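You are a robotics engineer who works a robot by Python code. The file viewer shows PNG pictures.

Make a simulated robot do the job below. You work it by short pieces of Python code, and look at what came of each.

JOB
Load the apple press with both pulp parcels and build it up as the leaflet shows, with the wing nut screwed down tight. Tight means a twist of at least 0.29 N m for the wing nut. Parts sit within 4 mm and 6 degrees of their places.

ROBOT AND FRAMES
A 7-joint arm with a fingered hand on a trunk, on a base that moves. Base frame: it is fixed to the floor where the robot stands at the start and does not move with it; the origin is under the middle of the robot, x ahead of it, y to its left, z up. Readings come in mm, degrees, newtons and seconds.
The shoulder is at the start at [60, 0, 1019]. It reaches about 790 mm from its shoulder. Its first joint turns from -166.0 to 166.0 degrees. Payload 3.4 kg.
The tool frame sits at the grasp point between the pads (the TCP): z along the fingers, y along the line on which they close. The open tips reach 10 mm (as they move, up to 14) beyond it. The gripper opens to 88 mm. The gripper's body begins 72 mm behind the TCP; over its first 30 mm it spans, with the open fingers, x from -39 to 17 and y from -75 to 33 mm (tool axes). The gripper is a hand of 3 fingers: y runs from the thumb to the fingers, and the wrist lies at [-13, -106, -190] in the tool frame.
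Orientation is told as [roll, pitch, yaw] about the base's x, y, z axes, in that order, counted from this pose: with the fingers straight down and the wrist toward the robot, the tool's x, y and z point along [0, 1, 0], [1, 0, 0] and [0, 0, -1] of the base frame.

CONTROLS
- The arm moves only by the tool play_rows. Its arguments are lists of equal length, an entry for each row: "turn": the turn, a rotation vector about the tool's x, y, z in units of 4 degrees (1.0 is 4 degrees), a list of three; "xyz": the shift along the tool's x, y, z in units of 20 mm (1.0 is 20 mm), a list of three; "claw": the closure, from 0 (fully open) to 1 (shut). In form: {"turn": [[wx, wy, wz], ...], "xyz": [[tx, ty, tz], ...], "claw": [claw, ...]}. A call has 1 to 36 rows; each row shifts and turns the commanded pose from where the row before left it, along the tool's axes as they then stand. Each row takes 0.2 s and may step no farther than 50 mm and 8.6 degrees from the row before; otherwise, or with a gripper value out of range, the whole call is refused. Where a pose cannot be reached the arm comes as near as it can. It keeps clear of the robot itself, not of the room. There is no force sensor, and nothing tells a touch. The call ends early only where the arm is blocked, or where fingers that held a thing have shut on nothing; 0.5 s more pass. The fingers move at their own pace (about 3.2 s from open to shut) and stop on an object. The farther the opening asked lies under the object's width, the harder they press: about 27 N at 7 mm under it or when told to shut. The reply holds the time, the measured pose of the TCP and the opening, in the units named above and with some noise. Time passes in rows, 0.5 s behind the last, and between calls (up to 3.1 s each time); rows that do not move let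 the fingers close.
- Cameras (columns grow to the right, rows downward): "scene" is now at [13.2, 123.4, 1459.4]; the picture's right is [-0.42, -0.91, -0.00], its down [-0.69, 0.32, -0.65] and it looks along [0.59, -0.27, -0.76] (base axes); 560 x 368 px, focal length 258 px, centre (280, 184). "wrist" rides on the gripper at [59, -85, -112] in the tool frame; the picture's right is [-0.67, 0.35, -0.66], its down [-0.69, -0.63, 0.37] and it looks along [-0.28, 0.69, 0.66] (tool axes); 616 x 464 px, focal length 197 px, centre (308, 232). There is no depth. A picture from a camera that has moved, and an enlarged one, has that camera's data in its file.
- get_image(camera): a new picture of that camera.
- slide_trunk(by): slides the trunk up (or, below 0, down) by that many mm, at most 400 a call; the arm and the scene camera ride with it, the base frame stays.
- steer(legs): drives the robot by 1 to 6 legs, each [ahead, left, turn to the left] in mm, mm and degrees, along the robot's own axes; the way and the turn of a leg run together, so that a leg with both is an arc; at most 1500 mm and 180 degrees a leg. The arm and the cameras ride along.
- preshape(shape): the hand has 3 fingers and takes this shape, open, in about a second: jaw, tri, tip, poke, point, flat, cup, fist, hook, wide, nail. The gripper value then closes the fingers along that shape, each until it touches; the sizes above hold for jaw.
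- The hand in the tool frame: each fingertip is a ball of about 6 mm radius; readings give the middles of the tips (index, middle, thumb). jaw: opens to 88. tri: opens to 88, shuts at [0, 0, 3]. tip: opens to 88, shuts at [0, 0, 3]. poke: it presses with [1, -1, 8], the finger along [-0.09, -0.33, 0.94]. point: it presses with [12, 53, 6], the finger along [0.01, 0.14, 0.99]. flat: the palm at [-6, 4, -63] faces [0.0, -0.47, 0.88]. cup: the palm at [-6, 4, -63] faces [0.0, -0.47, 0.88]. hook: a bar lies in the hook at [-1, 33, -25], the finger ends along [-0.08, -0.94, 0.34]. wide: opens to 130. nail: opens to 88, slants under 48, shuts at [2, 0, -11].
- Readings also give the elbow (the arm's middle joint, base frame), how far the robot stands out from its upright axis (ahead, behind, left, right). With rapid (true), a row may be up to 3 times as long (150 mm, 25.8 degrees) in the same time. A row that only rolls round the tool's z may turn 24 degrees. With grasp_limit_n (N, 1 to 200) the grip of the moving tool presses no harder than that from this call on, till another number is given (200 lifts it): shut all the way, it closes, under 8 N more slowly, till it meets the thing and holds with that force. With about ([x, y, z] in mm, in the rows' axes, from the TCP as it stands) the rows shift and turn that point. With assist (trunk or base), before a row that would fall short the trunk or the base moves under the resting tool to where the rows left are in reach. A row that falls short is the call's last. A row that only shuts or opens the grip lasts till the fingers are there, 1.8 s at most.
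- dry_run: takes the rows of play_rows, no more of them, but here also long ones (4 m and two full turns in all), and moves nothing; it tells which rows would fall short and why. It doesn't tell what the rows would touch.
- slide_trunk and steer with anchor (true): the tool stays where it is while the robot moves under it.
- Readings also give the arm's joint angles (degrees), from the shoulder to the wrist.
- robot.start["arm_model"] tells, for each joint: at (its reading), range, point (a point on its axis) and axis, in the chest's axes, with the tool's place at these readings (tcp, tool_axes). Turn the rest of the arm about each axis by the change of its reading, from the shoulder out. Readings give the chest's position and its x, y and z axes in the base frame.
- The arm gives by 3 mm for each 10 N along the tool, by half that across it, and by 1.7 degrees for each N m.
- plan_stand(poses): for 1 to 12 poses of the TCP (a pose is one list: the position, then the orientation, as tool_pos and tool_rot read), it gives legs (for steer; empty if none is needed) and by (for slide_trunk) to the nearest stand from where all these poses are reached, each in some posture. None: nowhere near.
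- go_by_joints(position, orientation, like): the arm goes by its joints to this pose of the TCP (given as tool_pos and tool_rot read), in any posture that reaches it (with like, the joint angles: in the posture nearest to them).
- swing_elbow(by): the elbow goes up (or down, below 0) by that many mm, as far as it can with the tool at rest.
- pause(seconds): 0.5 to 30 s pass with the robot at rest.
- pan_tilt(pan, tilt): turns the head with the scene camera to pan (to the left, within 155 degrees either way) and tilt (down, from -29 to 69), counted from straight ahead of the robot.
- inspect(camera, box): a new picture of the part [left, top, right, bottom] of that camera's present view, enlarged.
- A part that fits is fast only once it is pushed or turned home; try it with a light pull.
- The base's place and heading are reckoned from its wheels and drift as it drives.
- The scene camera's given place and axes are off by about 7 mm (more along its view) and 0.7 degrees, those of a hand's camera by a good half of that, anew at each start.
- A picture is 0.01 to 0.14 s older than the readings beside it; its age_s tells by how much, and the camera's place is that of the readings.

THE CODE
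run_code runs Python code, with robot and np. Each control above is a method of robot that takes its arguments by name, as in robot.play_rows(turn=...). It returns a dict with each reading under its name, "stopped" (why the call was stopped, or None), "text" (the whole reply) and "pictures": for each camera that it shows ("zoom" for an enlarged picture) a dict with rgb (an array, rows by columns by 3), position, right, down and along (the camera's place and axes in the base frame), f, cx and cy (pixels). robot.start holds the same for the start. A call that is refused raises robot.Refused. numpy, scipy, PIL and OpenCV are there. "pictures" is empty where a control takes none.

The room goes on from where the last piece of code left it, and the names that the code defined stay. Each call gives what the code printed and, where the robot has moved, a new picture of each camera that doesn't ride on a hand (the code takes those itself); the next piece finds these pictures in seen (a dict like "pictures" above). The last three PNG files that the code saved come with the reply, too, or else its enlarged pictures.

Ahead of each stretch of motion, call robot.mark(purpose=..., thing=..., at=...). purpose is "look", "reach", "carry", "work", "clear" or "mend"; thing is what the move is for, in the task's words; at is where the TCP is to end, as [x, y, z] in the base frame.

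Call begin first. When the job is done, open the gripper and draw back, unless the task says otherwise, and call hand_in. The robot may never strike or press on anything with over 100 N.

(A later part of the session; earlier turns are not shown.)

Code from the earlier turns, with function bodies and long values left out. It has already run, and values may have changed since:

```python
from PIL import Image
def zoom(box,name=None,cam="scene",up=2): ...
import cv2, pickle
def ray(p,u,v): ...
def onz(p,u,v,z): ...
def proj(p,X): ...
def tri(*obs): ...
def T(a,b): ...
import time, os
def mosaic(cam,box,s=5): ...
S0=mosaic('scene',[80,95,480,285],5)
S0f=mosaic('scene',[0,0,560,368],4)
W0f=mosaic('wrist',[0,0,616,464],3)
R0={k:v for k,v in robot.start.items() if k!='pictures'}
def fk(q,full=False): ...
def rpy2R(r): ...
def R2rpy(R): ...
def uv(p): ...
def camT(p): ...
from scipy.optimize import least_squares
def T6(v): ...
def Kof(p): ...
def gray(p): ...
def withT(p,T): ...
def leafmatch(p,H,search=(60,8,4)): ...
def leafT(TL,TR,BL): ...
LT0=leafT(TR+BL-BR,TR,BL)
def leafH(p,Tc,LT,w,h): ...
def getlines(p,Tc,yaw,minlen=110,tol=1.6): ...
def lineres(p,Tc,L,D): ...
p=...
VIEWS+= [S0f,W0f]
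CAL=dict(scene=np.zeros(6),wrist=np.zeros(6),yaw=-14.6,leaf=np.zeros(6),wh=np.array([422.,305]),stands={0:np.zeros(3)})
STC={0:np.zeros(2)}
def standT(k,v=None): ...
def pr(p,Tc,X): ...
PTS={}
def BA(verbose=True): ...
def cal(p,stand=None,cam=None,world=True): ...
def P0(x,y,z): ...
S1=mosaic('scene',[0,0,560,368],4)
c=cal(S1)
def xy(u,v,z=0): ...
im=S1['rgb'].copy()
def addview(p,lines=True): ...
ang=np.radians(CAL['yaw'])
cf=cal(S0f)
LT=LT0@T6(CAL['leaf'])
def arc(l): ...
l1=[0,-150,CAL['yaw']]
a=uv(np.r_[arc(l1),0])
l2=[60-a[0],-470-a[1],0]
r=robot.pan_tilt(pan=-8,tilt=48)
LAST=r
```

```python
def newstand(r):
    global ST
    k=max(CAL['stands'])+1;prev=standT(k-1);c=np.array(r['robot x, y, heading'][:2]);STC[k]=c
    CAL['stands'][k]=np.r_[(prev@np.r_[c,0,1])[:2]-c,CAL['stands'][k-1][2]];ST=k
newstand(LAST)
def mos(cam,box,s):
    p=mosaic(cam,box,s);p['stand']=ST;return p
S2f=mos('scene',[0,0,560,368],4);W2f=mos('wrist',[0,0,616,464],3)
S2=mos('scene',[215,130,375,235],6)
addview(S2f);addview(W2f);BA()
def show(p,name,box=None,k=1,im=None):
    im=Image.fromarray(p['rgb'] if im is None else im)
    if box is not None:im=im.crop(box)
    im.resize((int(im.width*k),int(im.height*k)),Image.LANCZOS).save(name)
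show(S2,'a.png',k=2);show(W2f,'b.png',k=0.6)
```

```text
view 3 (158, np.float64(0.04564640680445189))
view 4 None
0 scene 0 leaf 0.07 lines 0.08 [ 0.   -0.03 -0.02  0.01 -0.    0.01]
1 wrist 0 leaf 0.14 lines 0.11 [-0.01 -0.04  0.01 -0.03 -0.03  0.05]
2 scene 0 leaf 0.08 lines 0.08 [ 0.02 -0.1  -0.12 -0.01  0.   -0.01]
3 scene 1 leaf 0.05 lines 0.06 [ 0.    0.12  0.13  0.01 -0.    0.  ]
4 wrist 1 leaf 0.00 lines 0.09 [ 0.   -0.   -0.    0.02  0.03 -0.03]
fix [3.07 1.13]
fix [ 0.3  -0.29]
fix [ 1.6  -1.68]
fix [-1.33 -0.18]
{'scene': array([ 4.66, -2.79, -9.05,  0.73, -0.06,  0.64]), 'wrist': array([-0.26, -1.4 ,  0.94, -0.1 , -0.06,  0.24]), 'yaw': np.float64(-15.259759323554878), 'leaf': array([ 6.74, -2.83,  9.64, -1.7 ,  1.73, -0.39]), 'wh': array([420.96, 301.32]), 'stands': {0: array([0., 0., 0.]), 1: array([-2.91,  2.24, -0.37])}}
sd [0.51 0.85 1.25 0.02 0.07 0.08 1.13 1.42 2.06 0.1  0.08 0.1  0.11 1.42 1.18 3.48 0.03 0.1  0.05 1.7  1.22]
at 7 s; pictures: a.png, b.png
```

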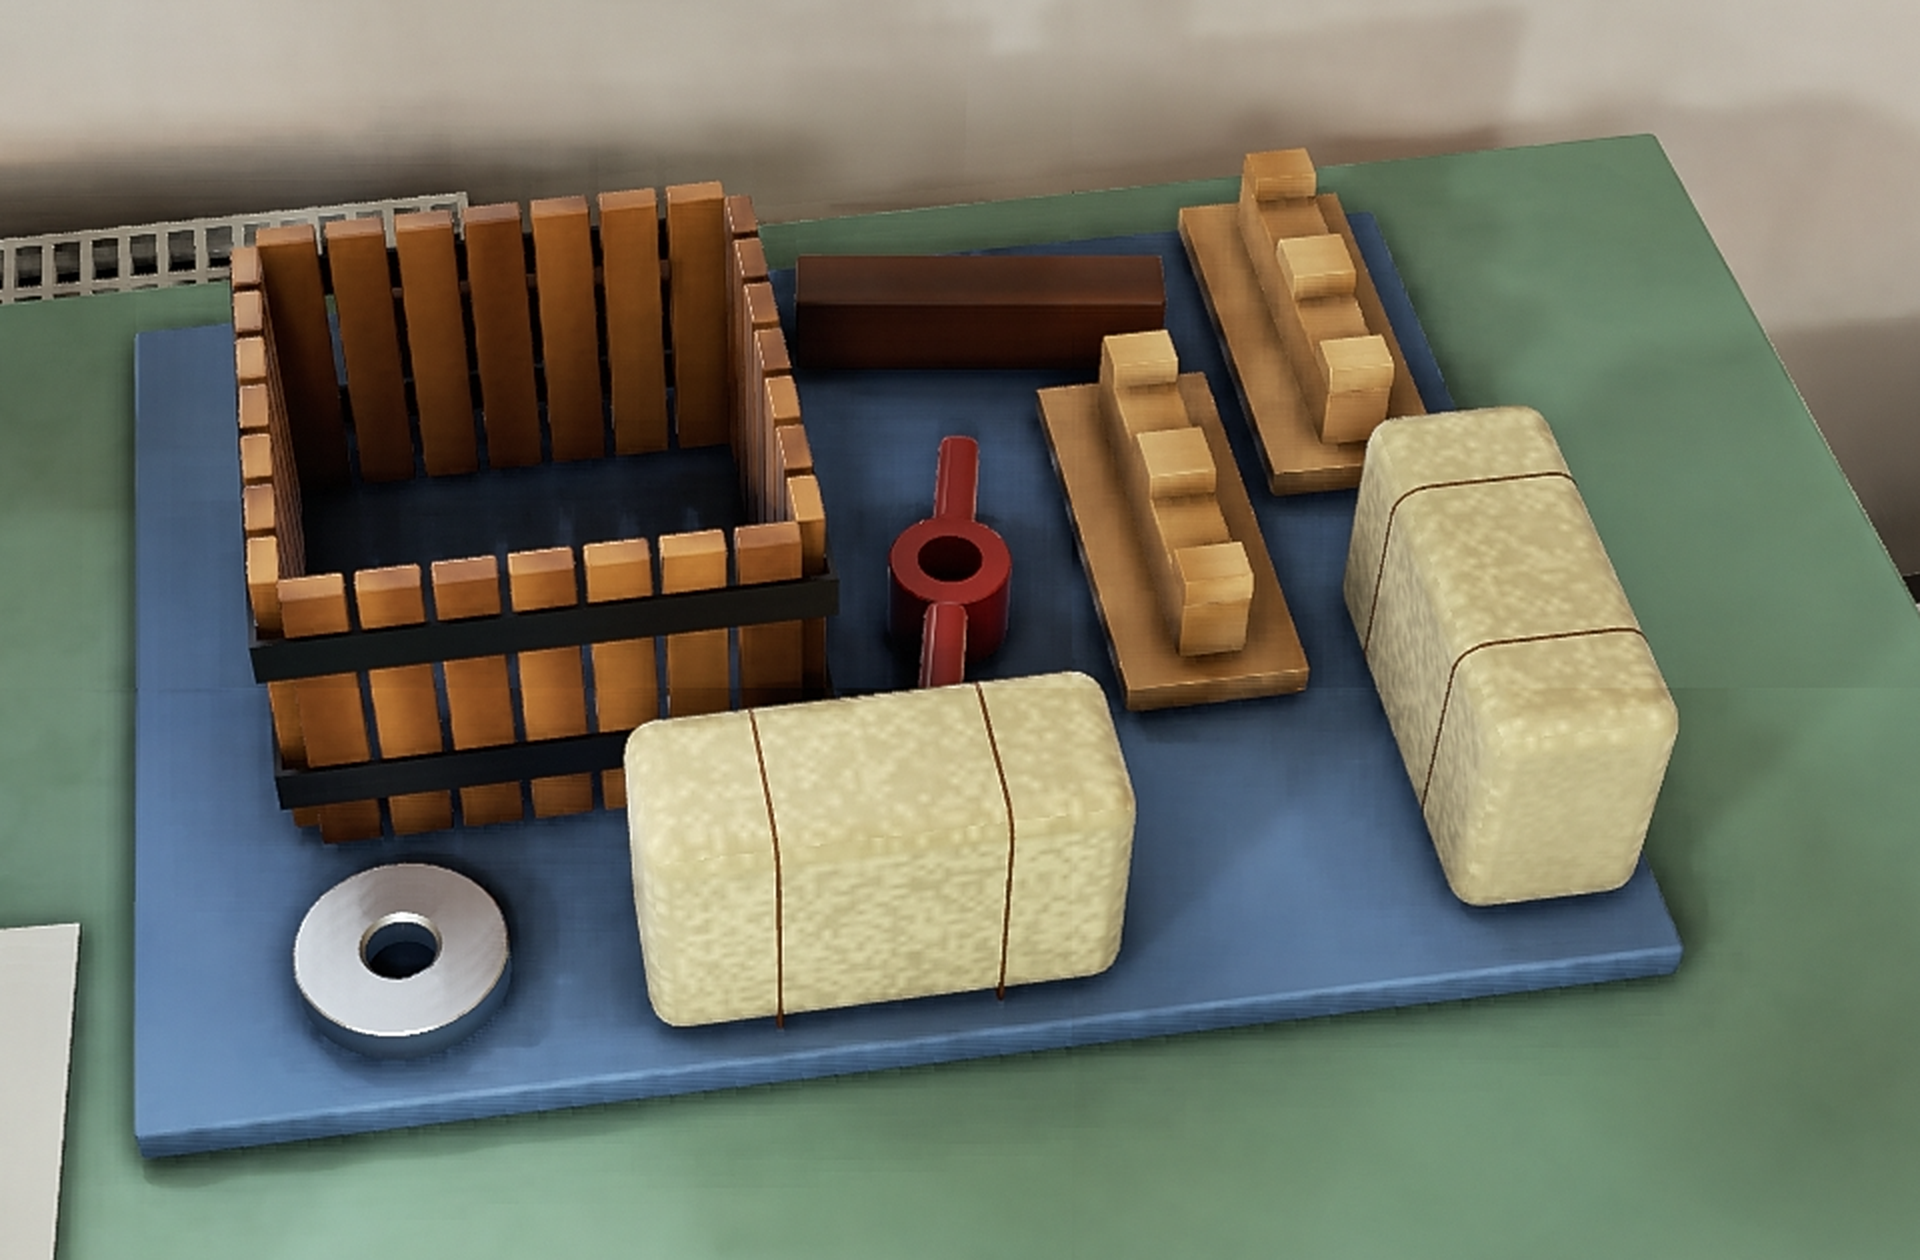

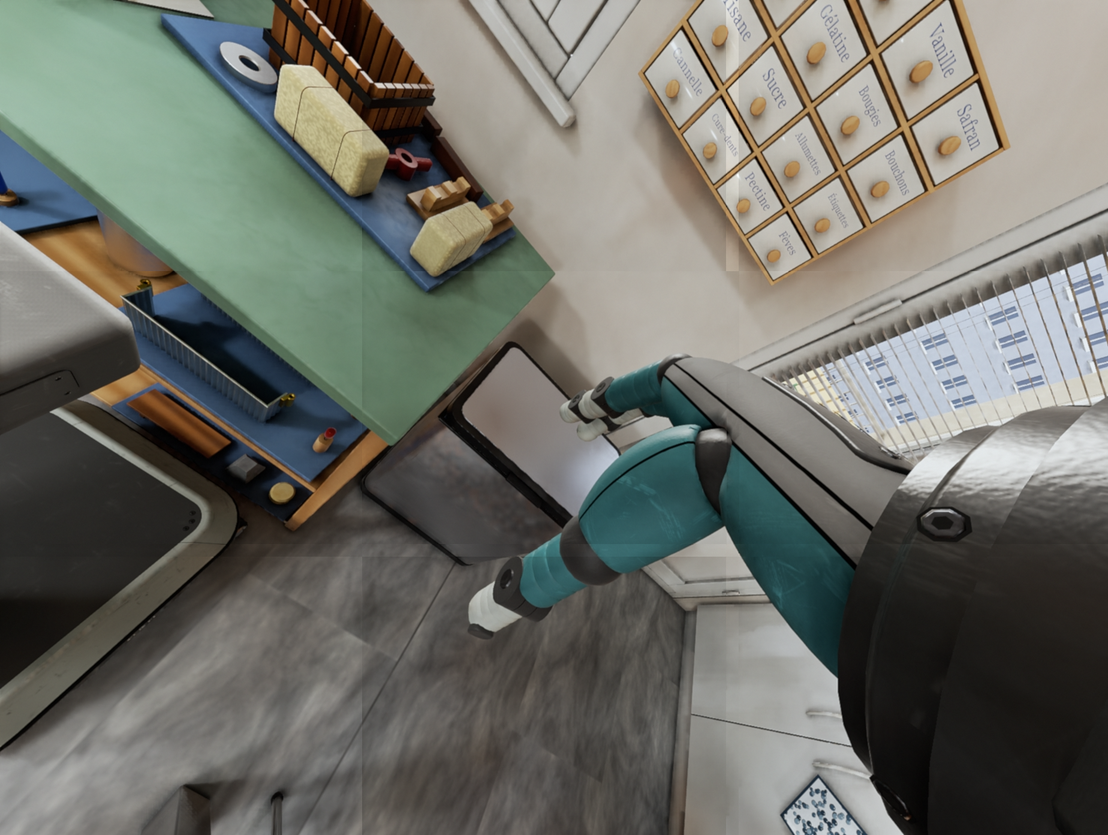

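```python
ang=np.radians(-15.26);WB=T6([0,0,0,0,0,15.26])  # base(stand 0) -> bench frame
def C(p): return withT(p,WB@camT(cal(p)))
def crop(p,box,k):
    q=dict(p);im=Image.fromarray(p['rgb']).crop(box);q['rgb']=np.array(im.resize((int(im.width*k),int(im.height*k)),Image.LANCZOS))
    q['f']=p['f']*k;q['cx']=(p['cx']-box[0])*k;q['cy']=(p['cy']-box[1])*k;return q
S0['dn']=S0f['dn'];S2['dn']=S2f['dn']
A0=crop(S0,(1350,40,1920,420),3);A2=crop(S2,(0,0,960,630),2)
W2=mos('wrist',[80,0,320,170],6);W2['dn']=W2f['dn']
show(A0,'a.png');show(W2,'b.png')
```

```text
at 7 s; pictures: a.png, b.png
```

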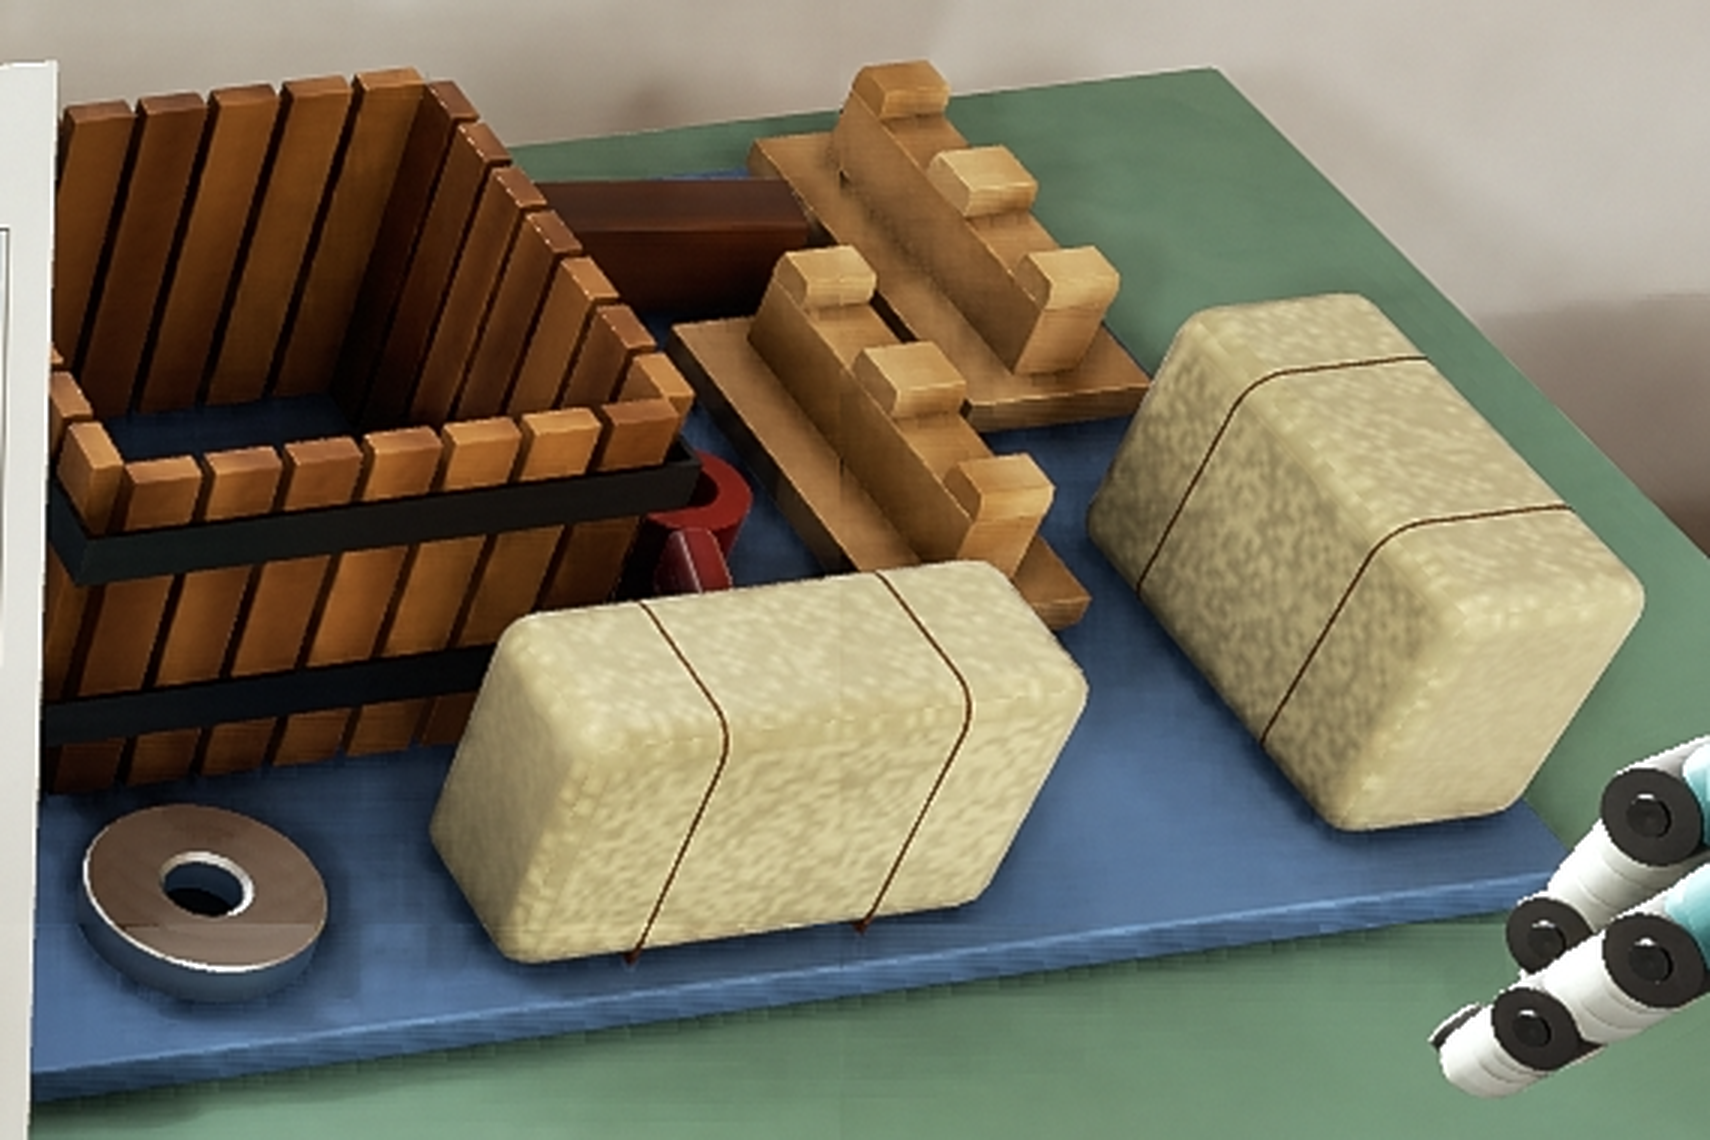

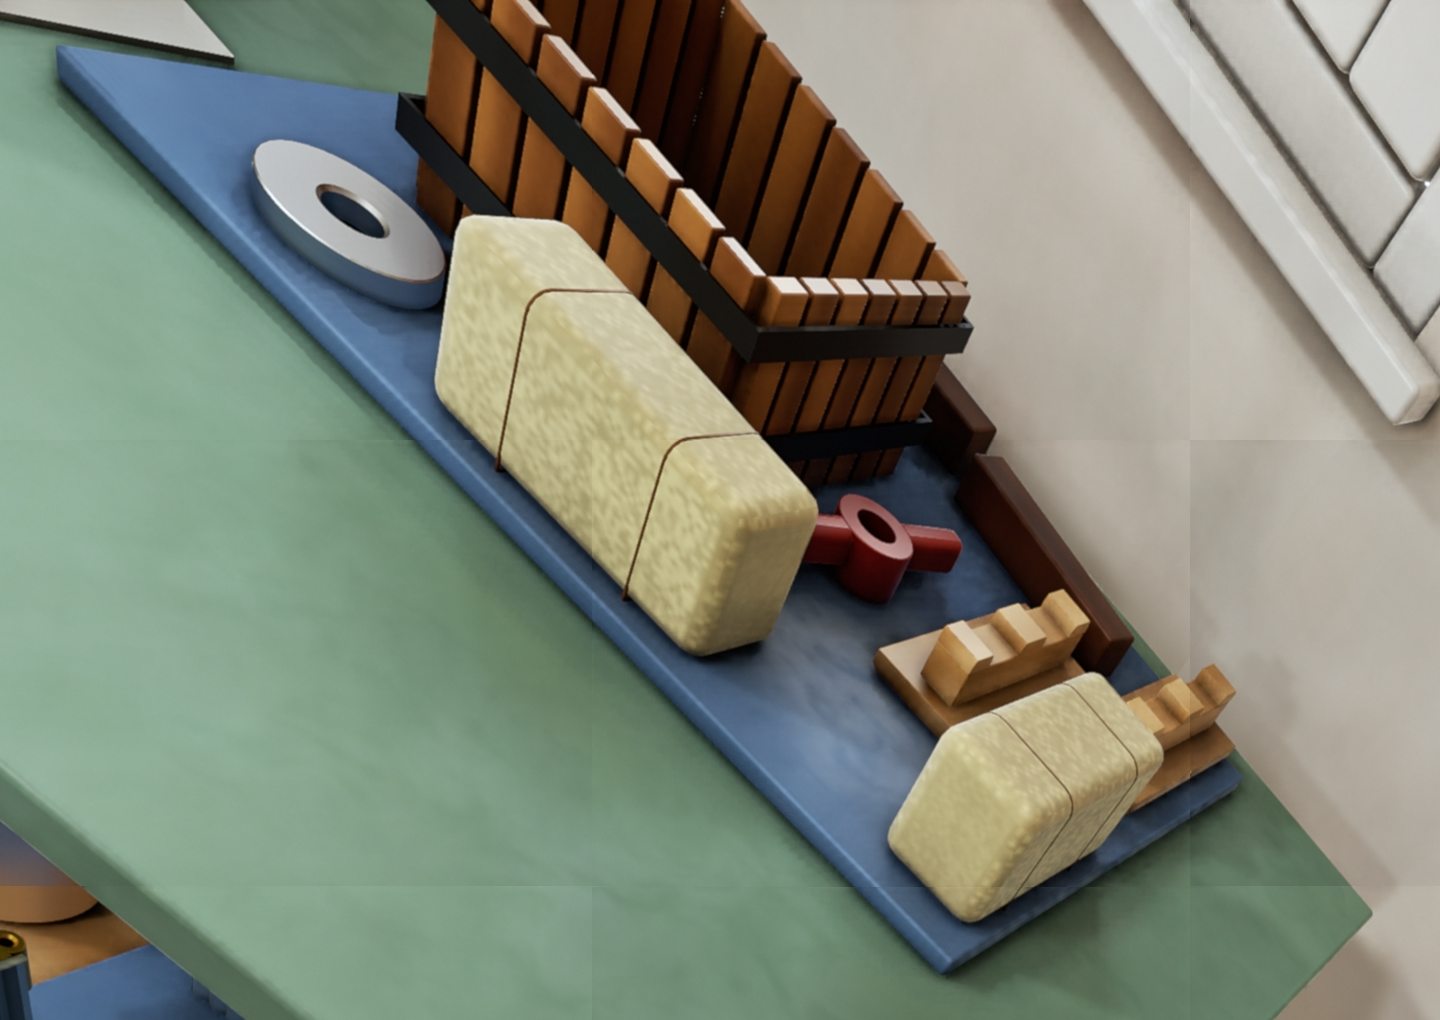

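```python
def ob(a0=None,a2=None,w2=None):
    o=[]
    if a0:o.append((0,A0,*a0,2.0))
    if a2:o.append((3,A2,*a2,1.5))
    if w2:o.append((4,W2,*w2,1.5))
    return o
PTS.update(washer=ob((206,884),(401,946),(353,210)),str1=ob((631,963),(780,1028),(498,471)),str2=ob((860,931),(1001,999),(625,600)),
 benchBR=ob((1216,68),(1655,134),(1373,913)),matFL=ob(None,(135,1137),(59,45)),hoop=ob((702,466),(839,579),(757,330)),nut=ob(None,(950,557),(876,527)),
 boardFL=ob(None,(1126,693),(878,650)),beamR=ob((812,222),(1165,302),(1118,642)))
BA()
def up(): 
    global cA0,cA2,cW2
    for p,q in((A0,S0f),(S0,S0f),(A2,S2f),(S2,S2f),(W2,W2f)):p['dn']=q['dn']
    cA0,cA2,cW2=C(A0),C(A2),C(W2)
up()
def t3(n,*a):
    X,e=tri(*[(c,*q) for c,q in zip((cA0,cA2,cW2),a) if q]);print(n,X,e);return X
for n,o in PTS.items():print(n,tri(*[(C(p),u,v) for i,p,u,v,s in o]))
t3('hoopL',(87,543),(250,650));t3('hoopLb',(77,585),(258,683))
t3('b1 BL',(672,325),(1037,389));t3('b1 FR',(1090,597),(1308,670));t3('b2 BL',(753,142),(1180,209));t3('b2 FL',(970,407),(1274,474))
t3('b1 tooth1 BL',(958,461),(1176,550));t3('b1 tooth1 FR',(1053,485),(1253,572));t3('b1 t2 FR',(965,381),(1214,459));t3('b1 t3 BR',(852,246),(1167,330))
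t3('b2 t1 FR',(1119,274),(1393,361));t3('b2 t2 FR',(1036,180),(1354,267));t3('b2 t3 BR',(928,61),(1306,148))
t3('b1 notch',(958,410),(1214,490));t3('b1 foot',None,(1181,656),(952,707))
t3('slat',(679,414),(800,539),(757,277));t3('slat far',(415,68),(720,182))
```

```text
0 scene 0 leaf 0.07 lines 0.08 [-0.   -0.03 -0.04  0.01 -0.    0.01]
1 wrist 0 leaf 0.14 lines 0.11 [-0.04 -0.03  0.08 -0.03 -0.03  0.05]
2 scene 0 leaf 0.08 lines 0.08 [ 0.01 -0.1  -0.12 -0.01  0.   -0.01]
3 scene 1 leaf 0.05 lines 0.06 [ 0.    0.12  0.15  0.01 -0.    0.  ]
4 wrist 1 leaf 0.00 lines 0.09 [ 0.03 -0.01 -0.07  0.02  0.03 -0.03]
washer [ 497.26 -443.93  802.11] [0.1, 0.2, 0.3]
str1 [ 438.9  -530.21  789.92] [0.2, 0.3, 0.2]
str2 [ 423.18 -588.4   789.94] [0.1, 0.2, 0.1]
benchBR [ 676.87 -977.88  776.88] [0.2, 0.3, 0.5]
matFL [ 477.74 -362.25  788.14] [0.4, 0.4]
hoop [ 508.63 -578.35  876.08] [0.2, 0.6, 0.5]
nut [ 554.15 -635.75  817.61] [0.8, 0.8]
boardFL [ 499.34 -666.59  800.18] [0.1, 0.1]
beamR [ 629.16 -749.61  818.84] [0.2, 1.3, 1.4]
fix [3.07 1.11]
fix [ 0.31 -0.3 ]
fix [ 1.6  -1.69]
fix [-1.33 -0.19]
{'scene': array([ 4.68, -2.79, -9.01,  0.73, -0.06,  0.64]), 'wrist': array([-0.23, -1.4 ,  0.87, -0.1 , -0.06,  0.24]), 'yaw': np.float64(-15.255730911552861), 'leaf': array([ 6.75, -2.8 ,  9.58, -1.7 ,  1.73, -0.39]), 'wh': array([420.93, 301.3 ]), 'stands': {0: array([0., 0., 0.]), 1: array([-2.94,  2.27, -0.37])}}
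sd [0.48 0.85 1.24 0.02 0.07 0.08 1.11 1.41 2.05 0.1  0.08 0.1  0.1  1.41 1.17 3.47 0.03 0.1  0.05 1.69 1.21]
washer (array([ 596.57, -297.39,  802.11]), [0.1, 0.2, 0.3])
str1 (array([ 562.97, -396.  ,  789.92]), [0.2, 0.3, 0.2])
str2 (array([ 563.13, -456.27,  789.94]), [0.1, 0.2, 0.1])
benchBR (array([ 910.38, -765.25,  776.88]), [0.2, 0.3, 0.5])
matFL (array([ 556.24, -223.74,  788.14]), [0.4, 0.4])
hoop (array([ 642.92, -424.09,  876.08]), [0.2, 0.6, 0.5])
nut (array([ 701.94, -467.48,  817.61]), [0.8, 0.8])
boardFL (array([ 657.18, -511.66,  800.18]), [0.1, 0.1])
beamR (array([ 804.27, -557.59,  818.84]), [0.2, 1.3, 1.4])
hoopL [ 643.33 -268.29  875.2 ] [0.1, 0.1]
hoopLb [ 643.34 -268.67  862.28] [0.1, 0.1]
b1 BL [ 786.47 -512.38  802.41] [0.1, 0.1]
b1 FR [ 656.18 -565.4   802.27] [0.2, 0.2]
b2 BL [ 868.23 -578.9   800.83] [0.2, 0.2]
b2 FL [ 738.37 -577.2   800.83] [0.1, 0.1]
b1 tooth1 BL [ 681.42 -529.51  832.48] [0.2, 0.2]
b1 tooth1 FR [ 669.26 -549.36  831.84] [0.3, 0.3]
b1 t2 FR [ 714.88 -549.57  832.12] [1.2, 1.2]
b1 t3 BR [ 775.02 -549.41  831.96] [0.1, 0.1]
b2 t1 FR [ 749.46 -614.04  832.3 ] [0.3, 0.3]
b2 t2 FR [ 793.51 -614.12  832.92] [0.2, 0.2]
b2 t3 BR [ 855.42 -615.48  831.95] [0.2, 0.2]
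b1 notch [ 711.3  -549.16  824.17] [0.2, 0.2]
b1 foot [ 689.53 -538.63  782.16] [3.8, 3.8]
slat [ 646.79 -414.89  889.64] [0.2, 0.3, 0.1]
slat far [ 796.47 -414.12  890.43] [0.1, 0.1]
at 7 s; pictures: none, as the robot has not moved
```

```python
from scipy.ndimage import map_coordinates, gaussian_filter
def Box(T,c,s,r=0): return ('b',T@T6([*c,0,0,0]),np.array(s,float)/2,r)
def Cyl(T,c,rad,h): return ('c',T@T6([*c,0,0,0]),rad,h/2)
NS=14
_E=[]
for ax in range(3):
    a,b=[i for i in range(3) if i!=ax]
    for sa in(-1,1):
        for sb in(-1,1):
            for t in np.linspace(-.9,.9,NS):
                p=np.zeros(3);p[ax]=t;p[a]=sa;p[b]=sb;_E.append(np.r_[p,np.eye(3)[ax],np.eye(3)[a]*sa,np.eye(3)[b]*sb])
_E=np.array(_E)
def samples(prims,o):
    PP=[];TT=[];VV=[]
    for k,T,a,b in prims:
        ol=(o-T[:3,3])@T[:3,:3]
        if k=='b':
            P=_E[:,:3]*(a-b);t=_E[:,3:6];d=ol-P;f1=(d*_E[:,6:9]).sum(1)>b;f2=(d*_E[:,9:12]).sum(1)>b
            if b>0:
                n=np.cross(d,t);n/=np.linalg.norm(n,axis=1)[:,None];n*=np.sign((n*(_E[:,6:9]+_E[:,9:12])).sum(1))[:,None];P=P+b*n;v=f1^f2
            else:v=f1|f2
            L=(t*a).sum(1)*2;v=v&((np.arange(len(P))%NS)%np.maximum(1,np.round(50/L)).astype(int)==0)
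        else:
            th=np.linspace(0,2*np.pi,36,endpoint=False);n=np.c_[np.cos(th),np.sin(th),0*th];tg=np.c_[-n[:,1],n[:,0],0*th]
            side=(n@ol)>a;p0=np.arctan2(ol[1],ol[0]);dl=np.arccos(min(1,a/np.hypot(*ol[:2])));zz=np.linspace(-.9,.9,NS)*b
            P=np.r_[n*a+[0,0,b],n*a-[0,0,b],[[a*np.cos(p0+s*dl),a*np.sin(p0+s*dl),z] for s in(-1,1) for z in zz]]
            t=np.r_[tg,tg,np.tile([0,0,1.],(2*NS,1))];v=np.r_[side|(ol[2]>b),side|(ol[2]<-b),(np.arange(2*NS)%max(1,round(20/b))==0)]
        PP.append(P@T[:3,:3].T+T[:3,3]);TT.append(t@T[:3,:3].T);VV.append(v)
    return np.concatenate(PP),np.concatenate(TT),np.concatenate(VV)
def hidden(prims,o,P):
    h=np.zeros(len(P),bool)
    for k,T,a,b in prims:
        ol=(o-T[:3,3])@T[:3,:3];Pl=(P-T[:3,3])@T[:3,:3];d=Pl-ol;d[abs(d)<1e-9]=1e-9
        if k=='b':
            s=a-0.3-0.32*b;t1=(-s-ol)/d;t2=(s-ol)/d;lo=np.minimum(t1,t2).max(1);hi=np.maximum(t1,t2).min(1)
        else:
            A=(d[:,:2]**2).sum(1);B=d[:,:2]@ol[:2];D=B*B-A*(ol[:2]@ol[:2]-(a-.3)**2);sq=np.sqrt(np.maximum(D,0))
            t1=(-(b-.3)-ol[2])/d[:,2];t2=(b-.3-ol[2])/d[:,2]
            lo=np.maximum((-B-sq)/A,np.minimum(t1,t2));hi=np.minimum((-B+sq)/A,np.maximum(t1,t2))
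            if b<.4:continue
        h|=(lo<hi)&(lo<1)&(hi>0)
    return h
def smooth(c):
    if '_s' not in c:c['_s']=gaussian_filter(np.sqrt(c['rgb'].astype(np.float32)+6)*16,(1,1,0))
    return c['_s']
def fit(model,x0,cams,free=None,occ=(),ranges=(5,3,2,1.2,1.2),prior=None,masks=None,quiet=False):
    x=np.array(x0,float);x00=x.copy();free=np.arange(len(x)) if free is None else np.array(free)
    for rg in ranges:
        data=[]
        for ci,c in enumerate(cams):
            Tc=camT(c);pm=model(x);P,t,v=samples(pm,Tc[:3,3]);v=v&~hidden(list(pm)+list(occ),Tc[:3,3],P)
            dep=(P-Tc[:3,3])@Tc[:3,2];q=pr(c,Tc,P);H,W=c['rgb'].shape[:2];v&=(q[:,0]>5)&(q[:,1]>5)&(q[:,0]<W-5)&(q[:,1]<H-5)&(dep>10)
            if c.get('mask') is not None:v[v]&=~c['mask'][q[v,1].astype(int),q[v,0].astype(int)]
            idx=np.where(v)[0]
            if len(idx)==0:continue
            q=q[idx];d=pr(c,Tc,P[idx]+t[idx]*.1)-q;n=np.c_[-d[:,1],d[:,0]];n/=np.linalg.norm(n,axis=1)[:,None]
            sc=c['f']/dep[idx];s=np.linspace(-1,1,61)[None]*np.maximum(rg*sc,2.5)[:,None];im=smooth(c)
            def at(s):
                X=q[:,None]+s[...,None]*n[:,None]-.5
                return np.stack([map_coordinates(im[...,k],[X[...,1],X[...,0]],order=1,mode='nearest') for k in range(3)],-1)
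            g=np.linalg.norm(at(s+1)-at(s-1),axis=-1);loc=np.zeros_like(g,bool);loc[:,1:-1]=(g[:,1:-1]>=g[:,2:])&(g[:,1:-1]>=g[:,:-2])
            gw=g*loc*(1-.5*np.linspace(-1,1,61)**2);j=gw.argmax(1);ar=np.arange(len(j));ok=gw[ar,j]>6
            data.append((c,Tc,idx[ok],(q+s[ar,j][:,None]*n)[ok],n[ok],sc[ok],np.minimum(1,g[ar,j]/25)[ok]))
        def f(y):
            z=x.copy();z[free]=y;pm=model(z)
            R=[((pr(c,Tc,samples(pm,Tc[:3,3])[0][i])-q)*n).sum(1)/sc*w for c,Tc,i,q,n,sc,w in data]
            R.append((y-x00[free])*(0.02 if prior is None else 0.3/np.array(prior)[free]));return np.concatenate(R)
        r=least_squares(f,x[free],loss='cauchy',f_scale=max(.25,rg/4),max_nfev=12,diff_step=None);x[free]=r.x
    if not quiet:print('fit',x,'med %.2f n %d'%(np.median(abs(r.fun)),len(r.fun)))
    return x
def draw(c,prims,name=None,k=1,box=None,pts=None,col=(0,255,255),occ=()):
    if box is not None or k!=1:c=crop(c,box or (0,0,c['rgb'].shape[1],c['rgb'].shape[0]),k)
    im=c['rgb'].copy();Tc=camT(c)
    if len(prims):
        P,t,v=samples(prims,Tc[:3,3]);v=v&~hidden(list(prims)+list(occ),Tc[:3,3],P)&((P-Tc[:3,3])@Tc[:3,2]>10)
        for q in pr(c,Tc,P[v]):cv2.circle(im,(int((q[0]-.5)*8),int((q[1]-.5)*8)),10,col,-1,cv2.LINE_AA,3)
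    if pts is not None:
        for q in pr(c,Tc,np.array(pts,float)):cv2.drawMarker(im,(int(q[0]),int(q[1])),(255,0,255),cv2.MARKER_CROSS,14,1)
    if name:Image.fromarray(im).save(name)
    return im
def P4(x): return T6([x[0],x[1],x[2],0,0,x[3]])
ZM=789.
def m_parcel(T,d): return [Box(T,[0,0,d[2]/2],d[:3],d[3])]
xp=fit(lambda x:m_parcel(P4([x[0],x[1],x[10],x[2]]),x[6:10])+m_parcel(P4([x[3],x[4],x[10],x[5]]),x[6:10]),[589,-426,90,635,-615,0,128,52,68,8,ZM],[cA0,cA2,cW2],ranges=(8,5,3,2,1.2,1.2))
DP=xp[6:10];OBJ={'p1':m_parcel(P4([xp[0],xp[1],xp[10],xp[2]]),DP),'p2':m_parcel(P4([xp[3],xp[4],xp[10],xp[5]]),DP)}
def allp(*ex): return [q for k,v in OBJ.items() if k not in ex for q in v]
draw(cA2,allp(),'a.png',box=(560,350,1720,1100));draw(cW2,allp(),'b.png',box=(380,180,1250,960))
```

```text
fit [ 588.95 -426.1    89.94  632.58 -611.44   -0.66  128.51   53.32   75.19    8.99  789.96] med 0.12 n 514
at 7 s; pictures: a.png, b.png
```

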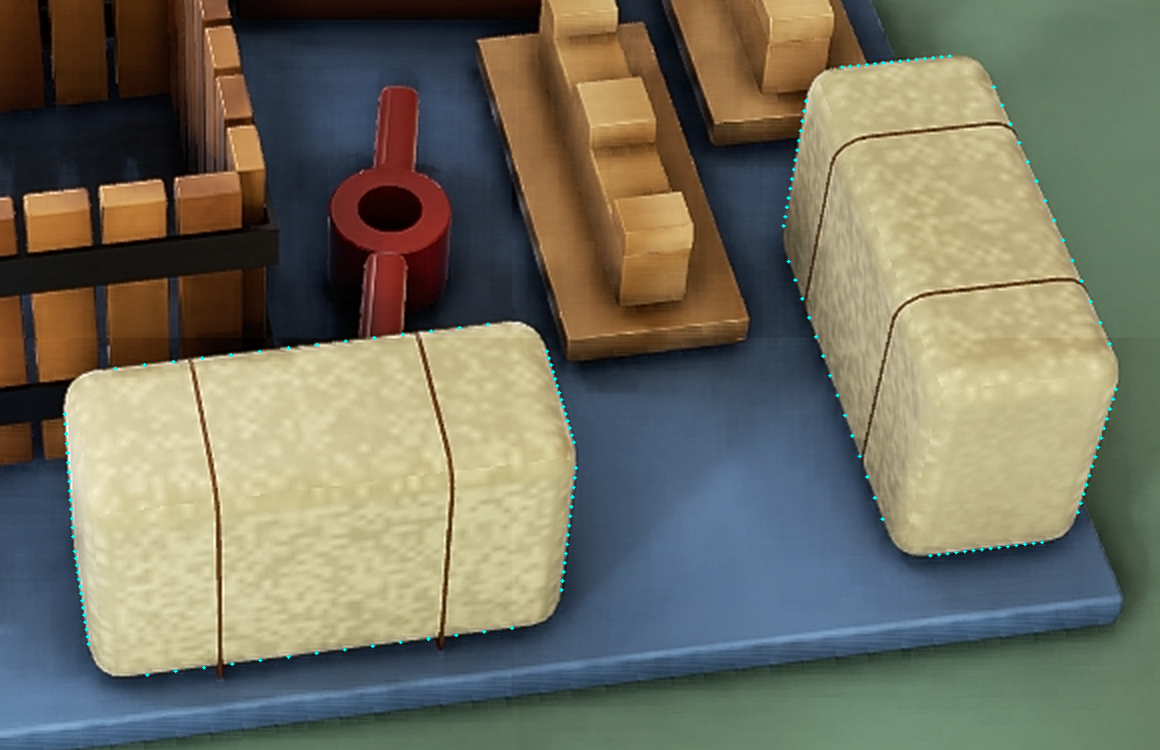

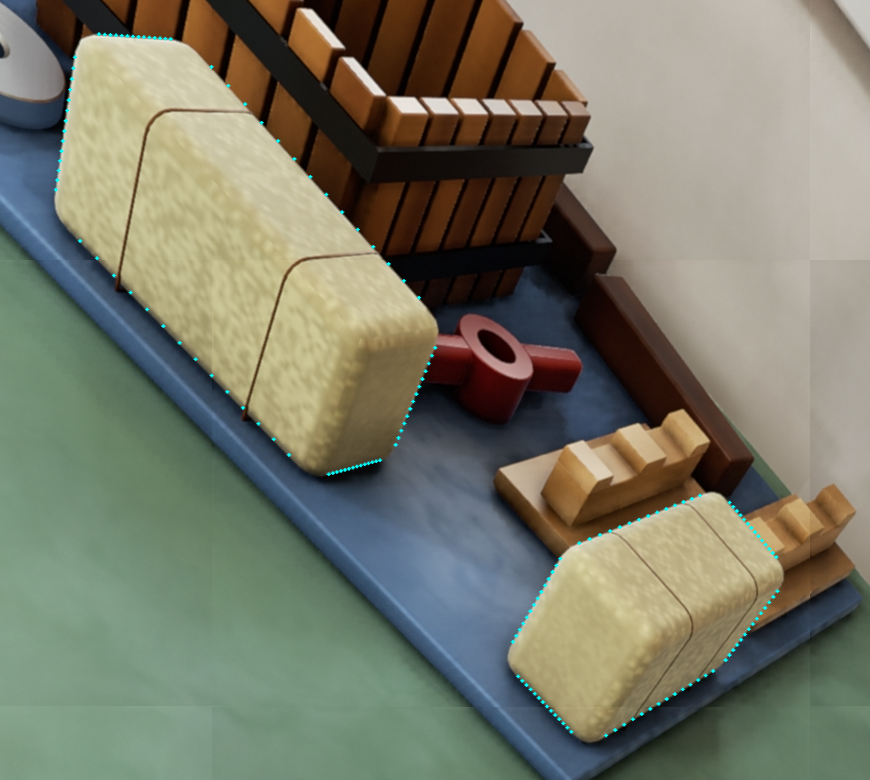

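```python
ZM=790.
def m_basket(T,d):
    # outer, thick, height, pitch, slat width, hoop outer, hoop z1, z2, hoop h
    P=[]
    for k in range(4):
        Tk=T@T6([0,0,0,0,0,90*k])
        for i in range(-3,4):P.append(Box(Tk,[d[0]/2-d[1]/2,i*d[3],d[2]/2],[d[1],d[4],d[2]]))
        for z in d[6:8]:P.append(Box(Tk,[(d[5]+d[0])/4,0,z],[(d[5]-d[0])/2,d[5],d[8]]))
    return P
t=time.time()
xb=fit(lambda x:m_basket(P4(x),x[4:]),[721,-346,ZM,0,150,8,100,19.8,17,156,21,79,13],[cA0,cA2,cW2],free=[0,1,3,4,5,6,7,8,9,10,11,12],occ=allp(),ranges=(2,1.2,1));print(time.time()-t)
DB=xb[4:];OBJ['basket']=m_basket(P4(xb),DB)
def m_board(T,d):
    # L,W,t, ridge L, W, notch z, tooth z, end tooth len, mid tooth len
    P=[Box(T,[0,0,d[2]/2],d[:3]),Box(T,[0,0,(d[2]+d[5])/2],[d[3],d[4],d[5]-d[2]])]
    for c,l in((-(d[3]-d[7])/2,d[7]),(0,d[8]),((d[3]-d[7])/2,d[7])):P.append(Box(T,[c,0,(d[5]+d[6])/2-1],[l,d[4],d[6]-d[5]+2]))
    return P
xo=fit(lambda x:m_board(P4([x[0],x[1],ZM,x[2]]),x[6:])+m_board(P4([x[3],x[4],ZM,x[5]]),x[6:]),[722,-539,0,803,-605,-.7,130,54,11,106,20,34,42,12,17],[cA0,cA2,cW2],occ=allp(),ranges=(2,1.2,1))
DO=xo[6:];OBJ['b1']=m_board(P4([xo[0],xo[1],ZM,xo[2]]),DO);OBJ['b2']=m_board(P4([xo[3],xo[4],ZM,xo[5]]),DO)
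def m_beam(T,d):return [Box(T,[0,0,d[2]/2],d[:3])]
q=np.array([onz(cA2,*a,818) for a in [(798,257),(1162,255),(1165,302),(797,304)]]);print(q)
xm=fit(lambda x:m_beam(P4(x),x[4:]),[*q.mean(0)[:2],ZM,82,114,24,28],[cA0,cA2,cW2],free=[0,1,3,4,5,6],occ=allp(),ranges=(3,2,1.2,1))
DM=xm[4:];OBJ['m1']=m_beam(P4(xm),DM)
def m_washer(T,d):return [Cyl(T,[0,0,d[1]/2],d[0],d[1]),Cyl(T,[0,0,d[1]],d[2],.01)]
xw=fit(lambda x:m_washer(P4([x[0],x[1],ZM,0]),x[2:]),[596.6,-297.4,27,12,10],[cA0,cA2,cW2],occ=allp(),ranges=(2,1.2,1))
DW=xw[2:];OBJ['w']=m_washer(P4([xw[0],xw[1],ZM,0]),DW)
def m_nut(T,d):
    # hub r, h, hole r, span, wing t, wing h
    return [Cyl(T,[0,0,d[1]/2],d[0],d[1]),Cyl(T,[0,0,d[1]],d[2],.01)]+[Box(T,[s*(d[3]/2+12)/2,0,d[1]-d[5]/2],[d[3]/2-12,d[4],d[5]],2) for s in(-1,1)]
print(onz(cA2,959,436,818))
xn=fit(lambda x:m_nut(P4(x),x[4:]),[702,-467.5,ZM,-12,17.5,28,9,108,11,16],[cA0,cA2,cW2],free=[0,1,3,4,5,6,7,8,9],occ=allp(),ranges=(3,2,1.2,1))
DN=xn[4:];OBJ['n']=m_nut(P4(xn),DN)
draw(cA2,allp(),'a.png');draw(cW2,allp(),'b.png',box=(200,0,1250,850),k=1.5)
```

```text
fit [ 721.36 -346.09  790.      0.13  152.16    7.69   99.8    20.03   16.84  156.18   22.38   78.91   14.06] med 0.18 n 3149
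2.142306089401245
fit [ 721.3  -539.26   -0.21  801.88 -604.66   -0.63  130.32   54.01   12.08  108.85   19.89   34.16   41.91   15.19   19.84] med 0.18 n 1199
[[ 844.25 -444.6   818.  ]
 [ 826.36 -561.21  818.  ]
 [ 803.65 -556.77  818.  ]
 [ 821.44 -440.72  818.  ]]
fit [ 823.65 -499.77  790.     80.87  116.56   23.85   27.96] med 0.15 n 167
fit [ 596.71 -297.53   28.79   11.77   11.13] med 0.21 n 342
[ 753.01 -480.2   818.  ]
fit [ 701.17 -467.96  790.    -13.4    17.81   27.97    8.93  108.84    9.96   19.69] med 0.19 n 423
at 7 s; pictures: a.png, b.png
```

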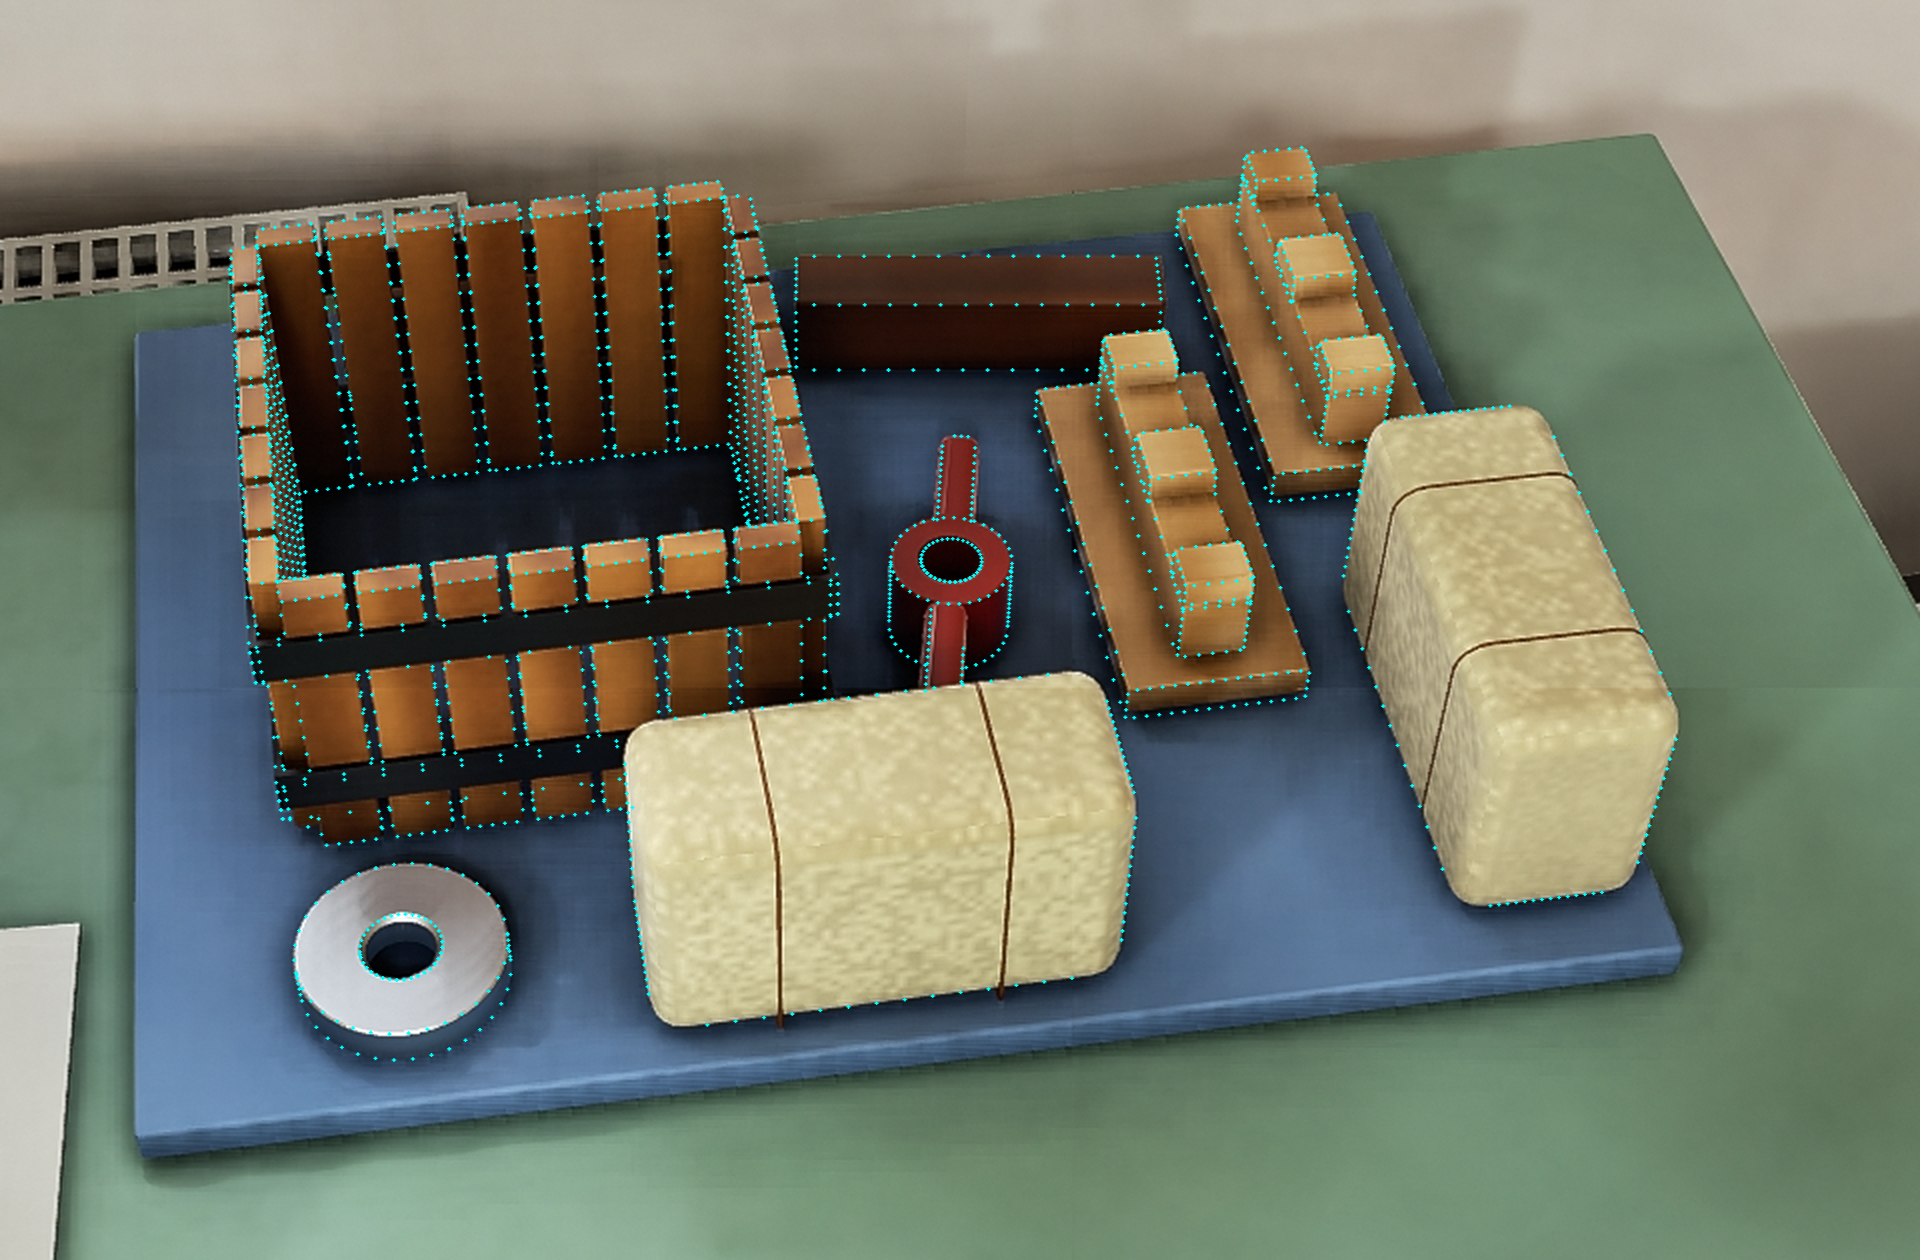

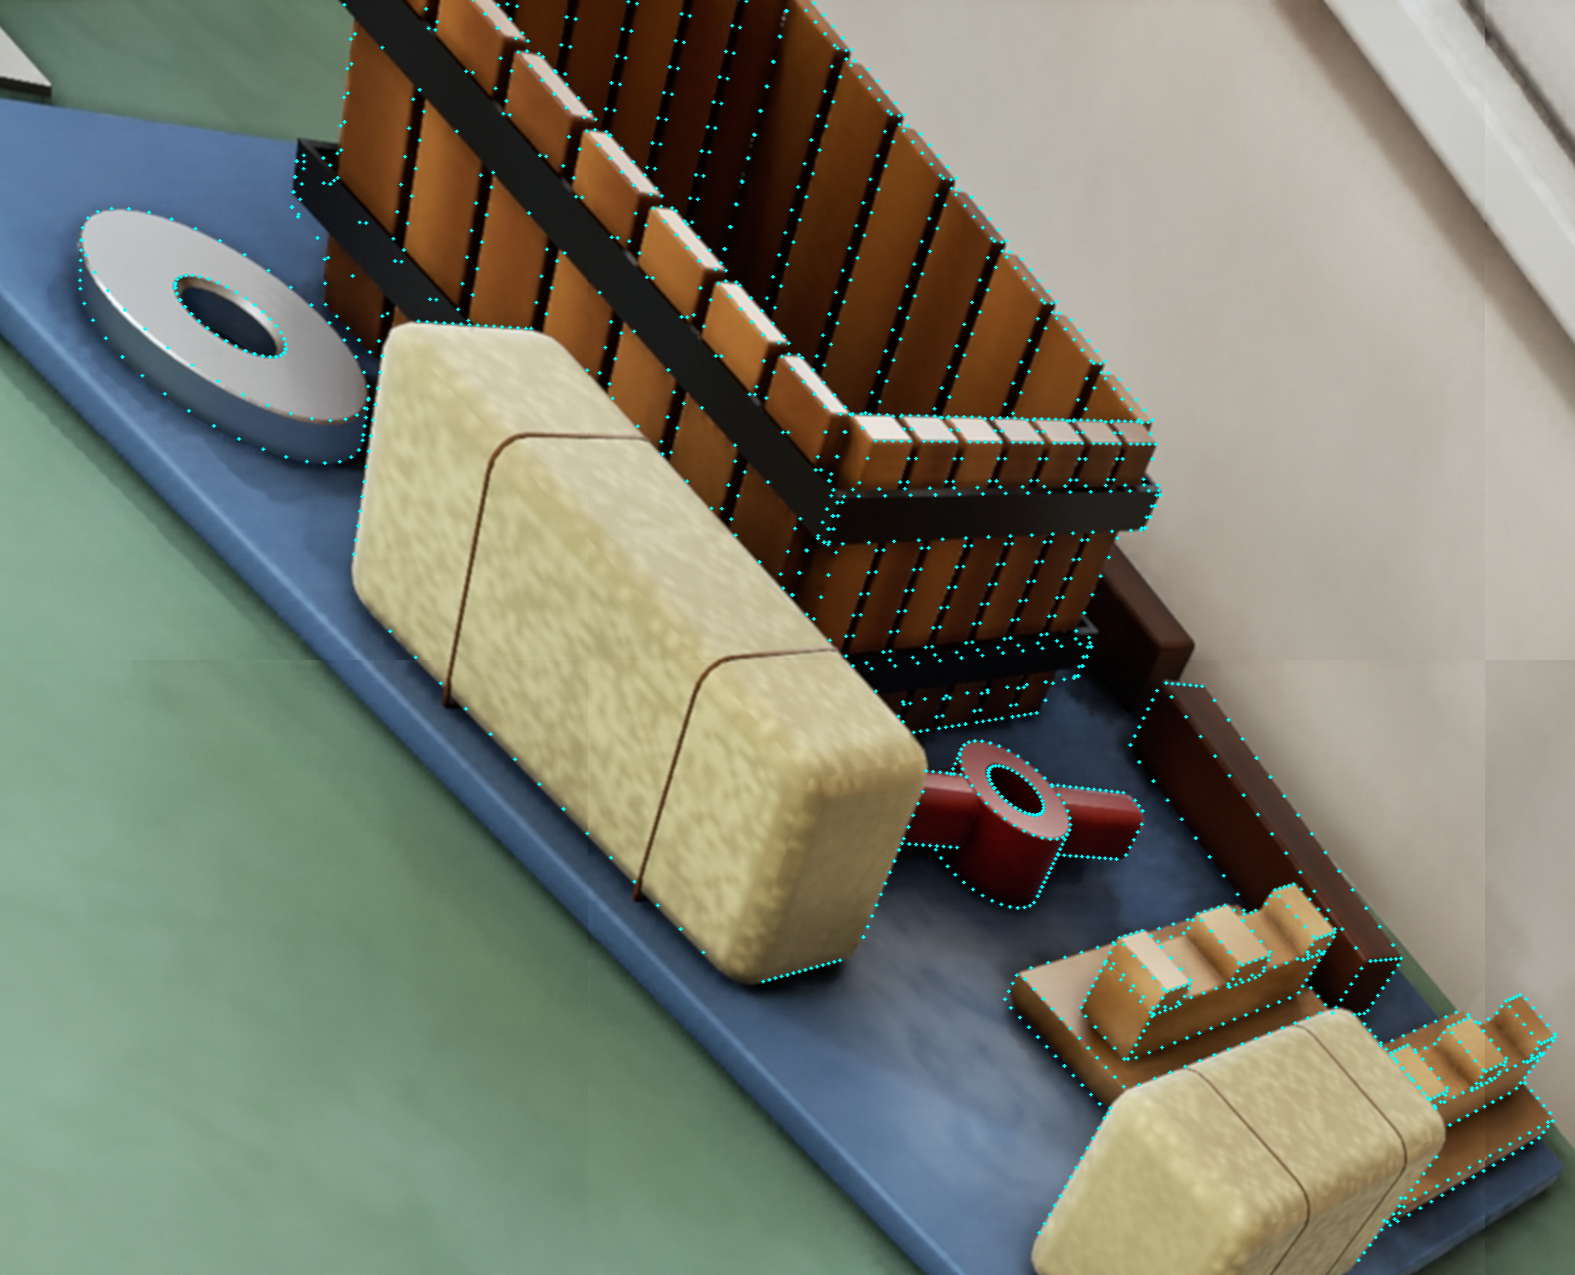

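```python
S2p=mos('scene',[0,180,80,280],6);S2p['dn']=S2f['dn']
cP0=C(crop(S0,(270,170,680,630),3));cPW=C(crop(W0f,(330,0,680,220),4));cP2=C(crop(S2p,(0,0,480,600),2))
DR=np.array([200,16,5,120,20,10,16,8,175,4.5,79,50,14,12.])
def m_press(T,d,full=True):
    # origin at floor of tray. size, rim h, rim t, rib L, rib W, rib top W, rib h, spindle r, spindle h, tip r, lug inner, lug off, lug w, lug t
    S,h,t=d[:3];P=[Box(T,[0,0,-3],[S,S,6])]
    for k in range(4):
        Tk=T@T6([0,0,0,0,0,90*k])
        if k==2:
            for s in(-1,1):P.append(Box(Tk,[S/2-t/2,s*(S/2+14)/2,h/2],[t,S/2-14,h]))
        else:P.append(Box(Tk,[S/2-t/2,0,h/2],[t,S,h]))
        for s in(-1,1):P.append(Box(Tk,[d[10]+d[13]/2,s*d[11],3.5],[d[13],d[12],7]))
    P+=[Box(T,[0,0,4],[d[4],d[3],8]),Box(T,[0,0,d[6]-.5],[d[5],d[3],1]),Cyl(T,[0,0,(d[8]-6+d[6])/2],d[7],d[8]-6-d[6]),Cyl(T,[0,0,d[8]],d[9],.01)]
    return P
LT=WB@LT0@T6(CAL['leaf']);LEAF=[Box(LT,[210,150,1.5],[421,301,3])]
q=np.array([onz(cP0,*a,858) for a in [(80,1133),(1106,975),(1089,335),(208,455)]]);print(q,q.mean(0))
print(tri((C(S0),638.7,495),(C(W0f),511,109)))
xr=fit(lambda x:m_press(P4(x),x[4:]),[*q.mean(0)[:2],842,1.5,*DR],[cP0,cPW,cP2],free=[0,1,2,3,4,5,12],occ=LEAF,ranges=(5,3,2,1.2))
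draw(cP0,m_press(P4(xr),xr[4:]),'a.png');draw(cPW,m_press(P4(xr),xr[4:]),'b.png',occ=LEAF);draw(cP2,m_press(P4(xr),xr[4:]),'c.png',occ=LEAF)
```

```text
[[494.71 452.72 858.  ]
 [498.77 254.42 858.  ]
 [695.77 259.81 858.  ]
 [691.13 458.3  858.  ]] [595.1  356.31 858.  ]
(array([500.21, 254.66, 856.85]), [0.4, 0.4])
fit [600.38 358.41 838.22   1.49 199.6   14.4    5.   120.    20.    10.    16.     8.   175.6    4.5   79.    50.    14.    12.  ] med 0.25 n 1039
at 7 s; pictures: a.png, b.png, c.png
```

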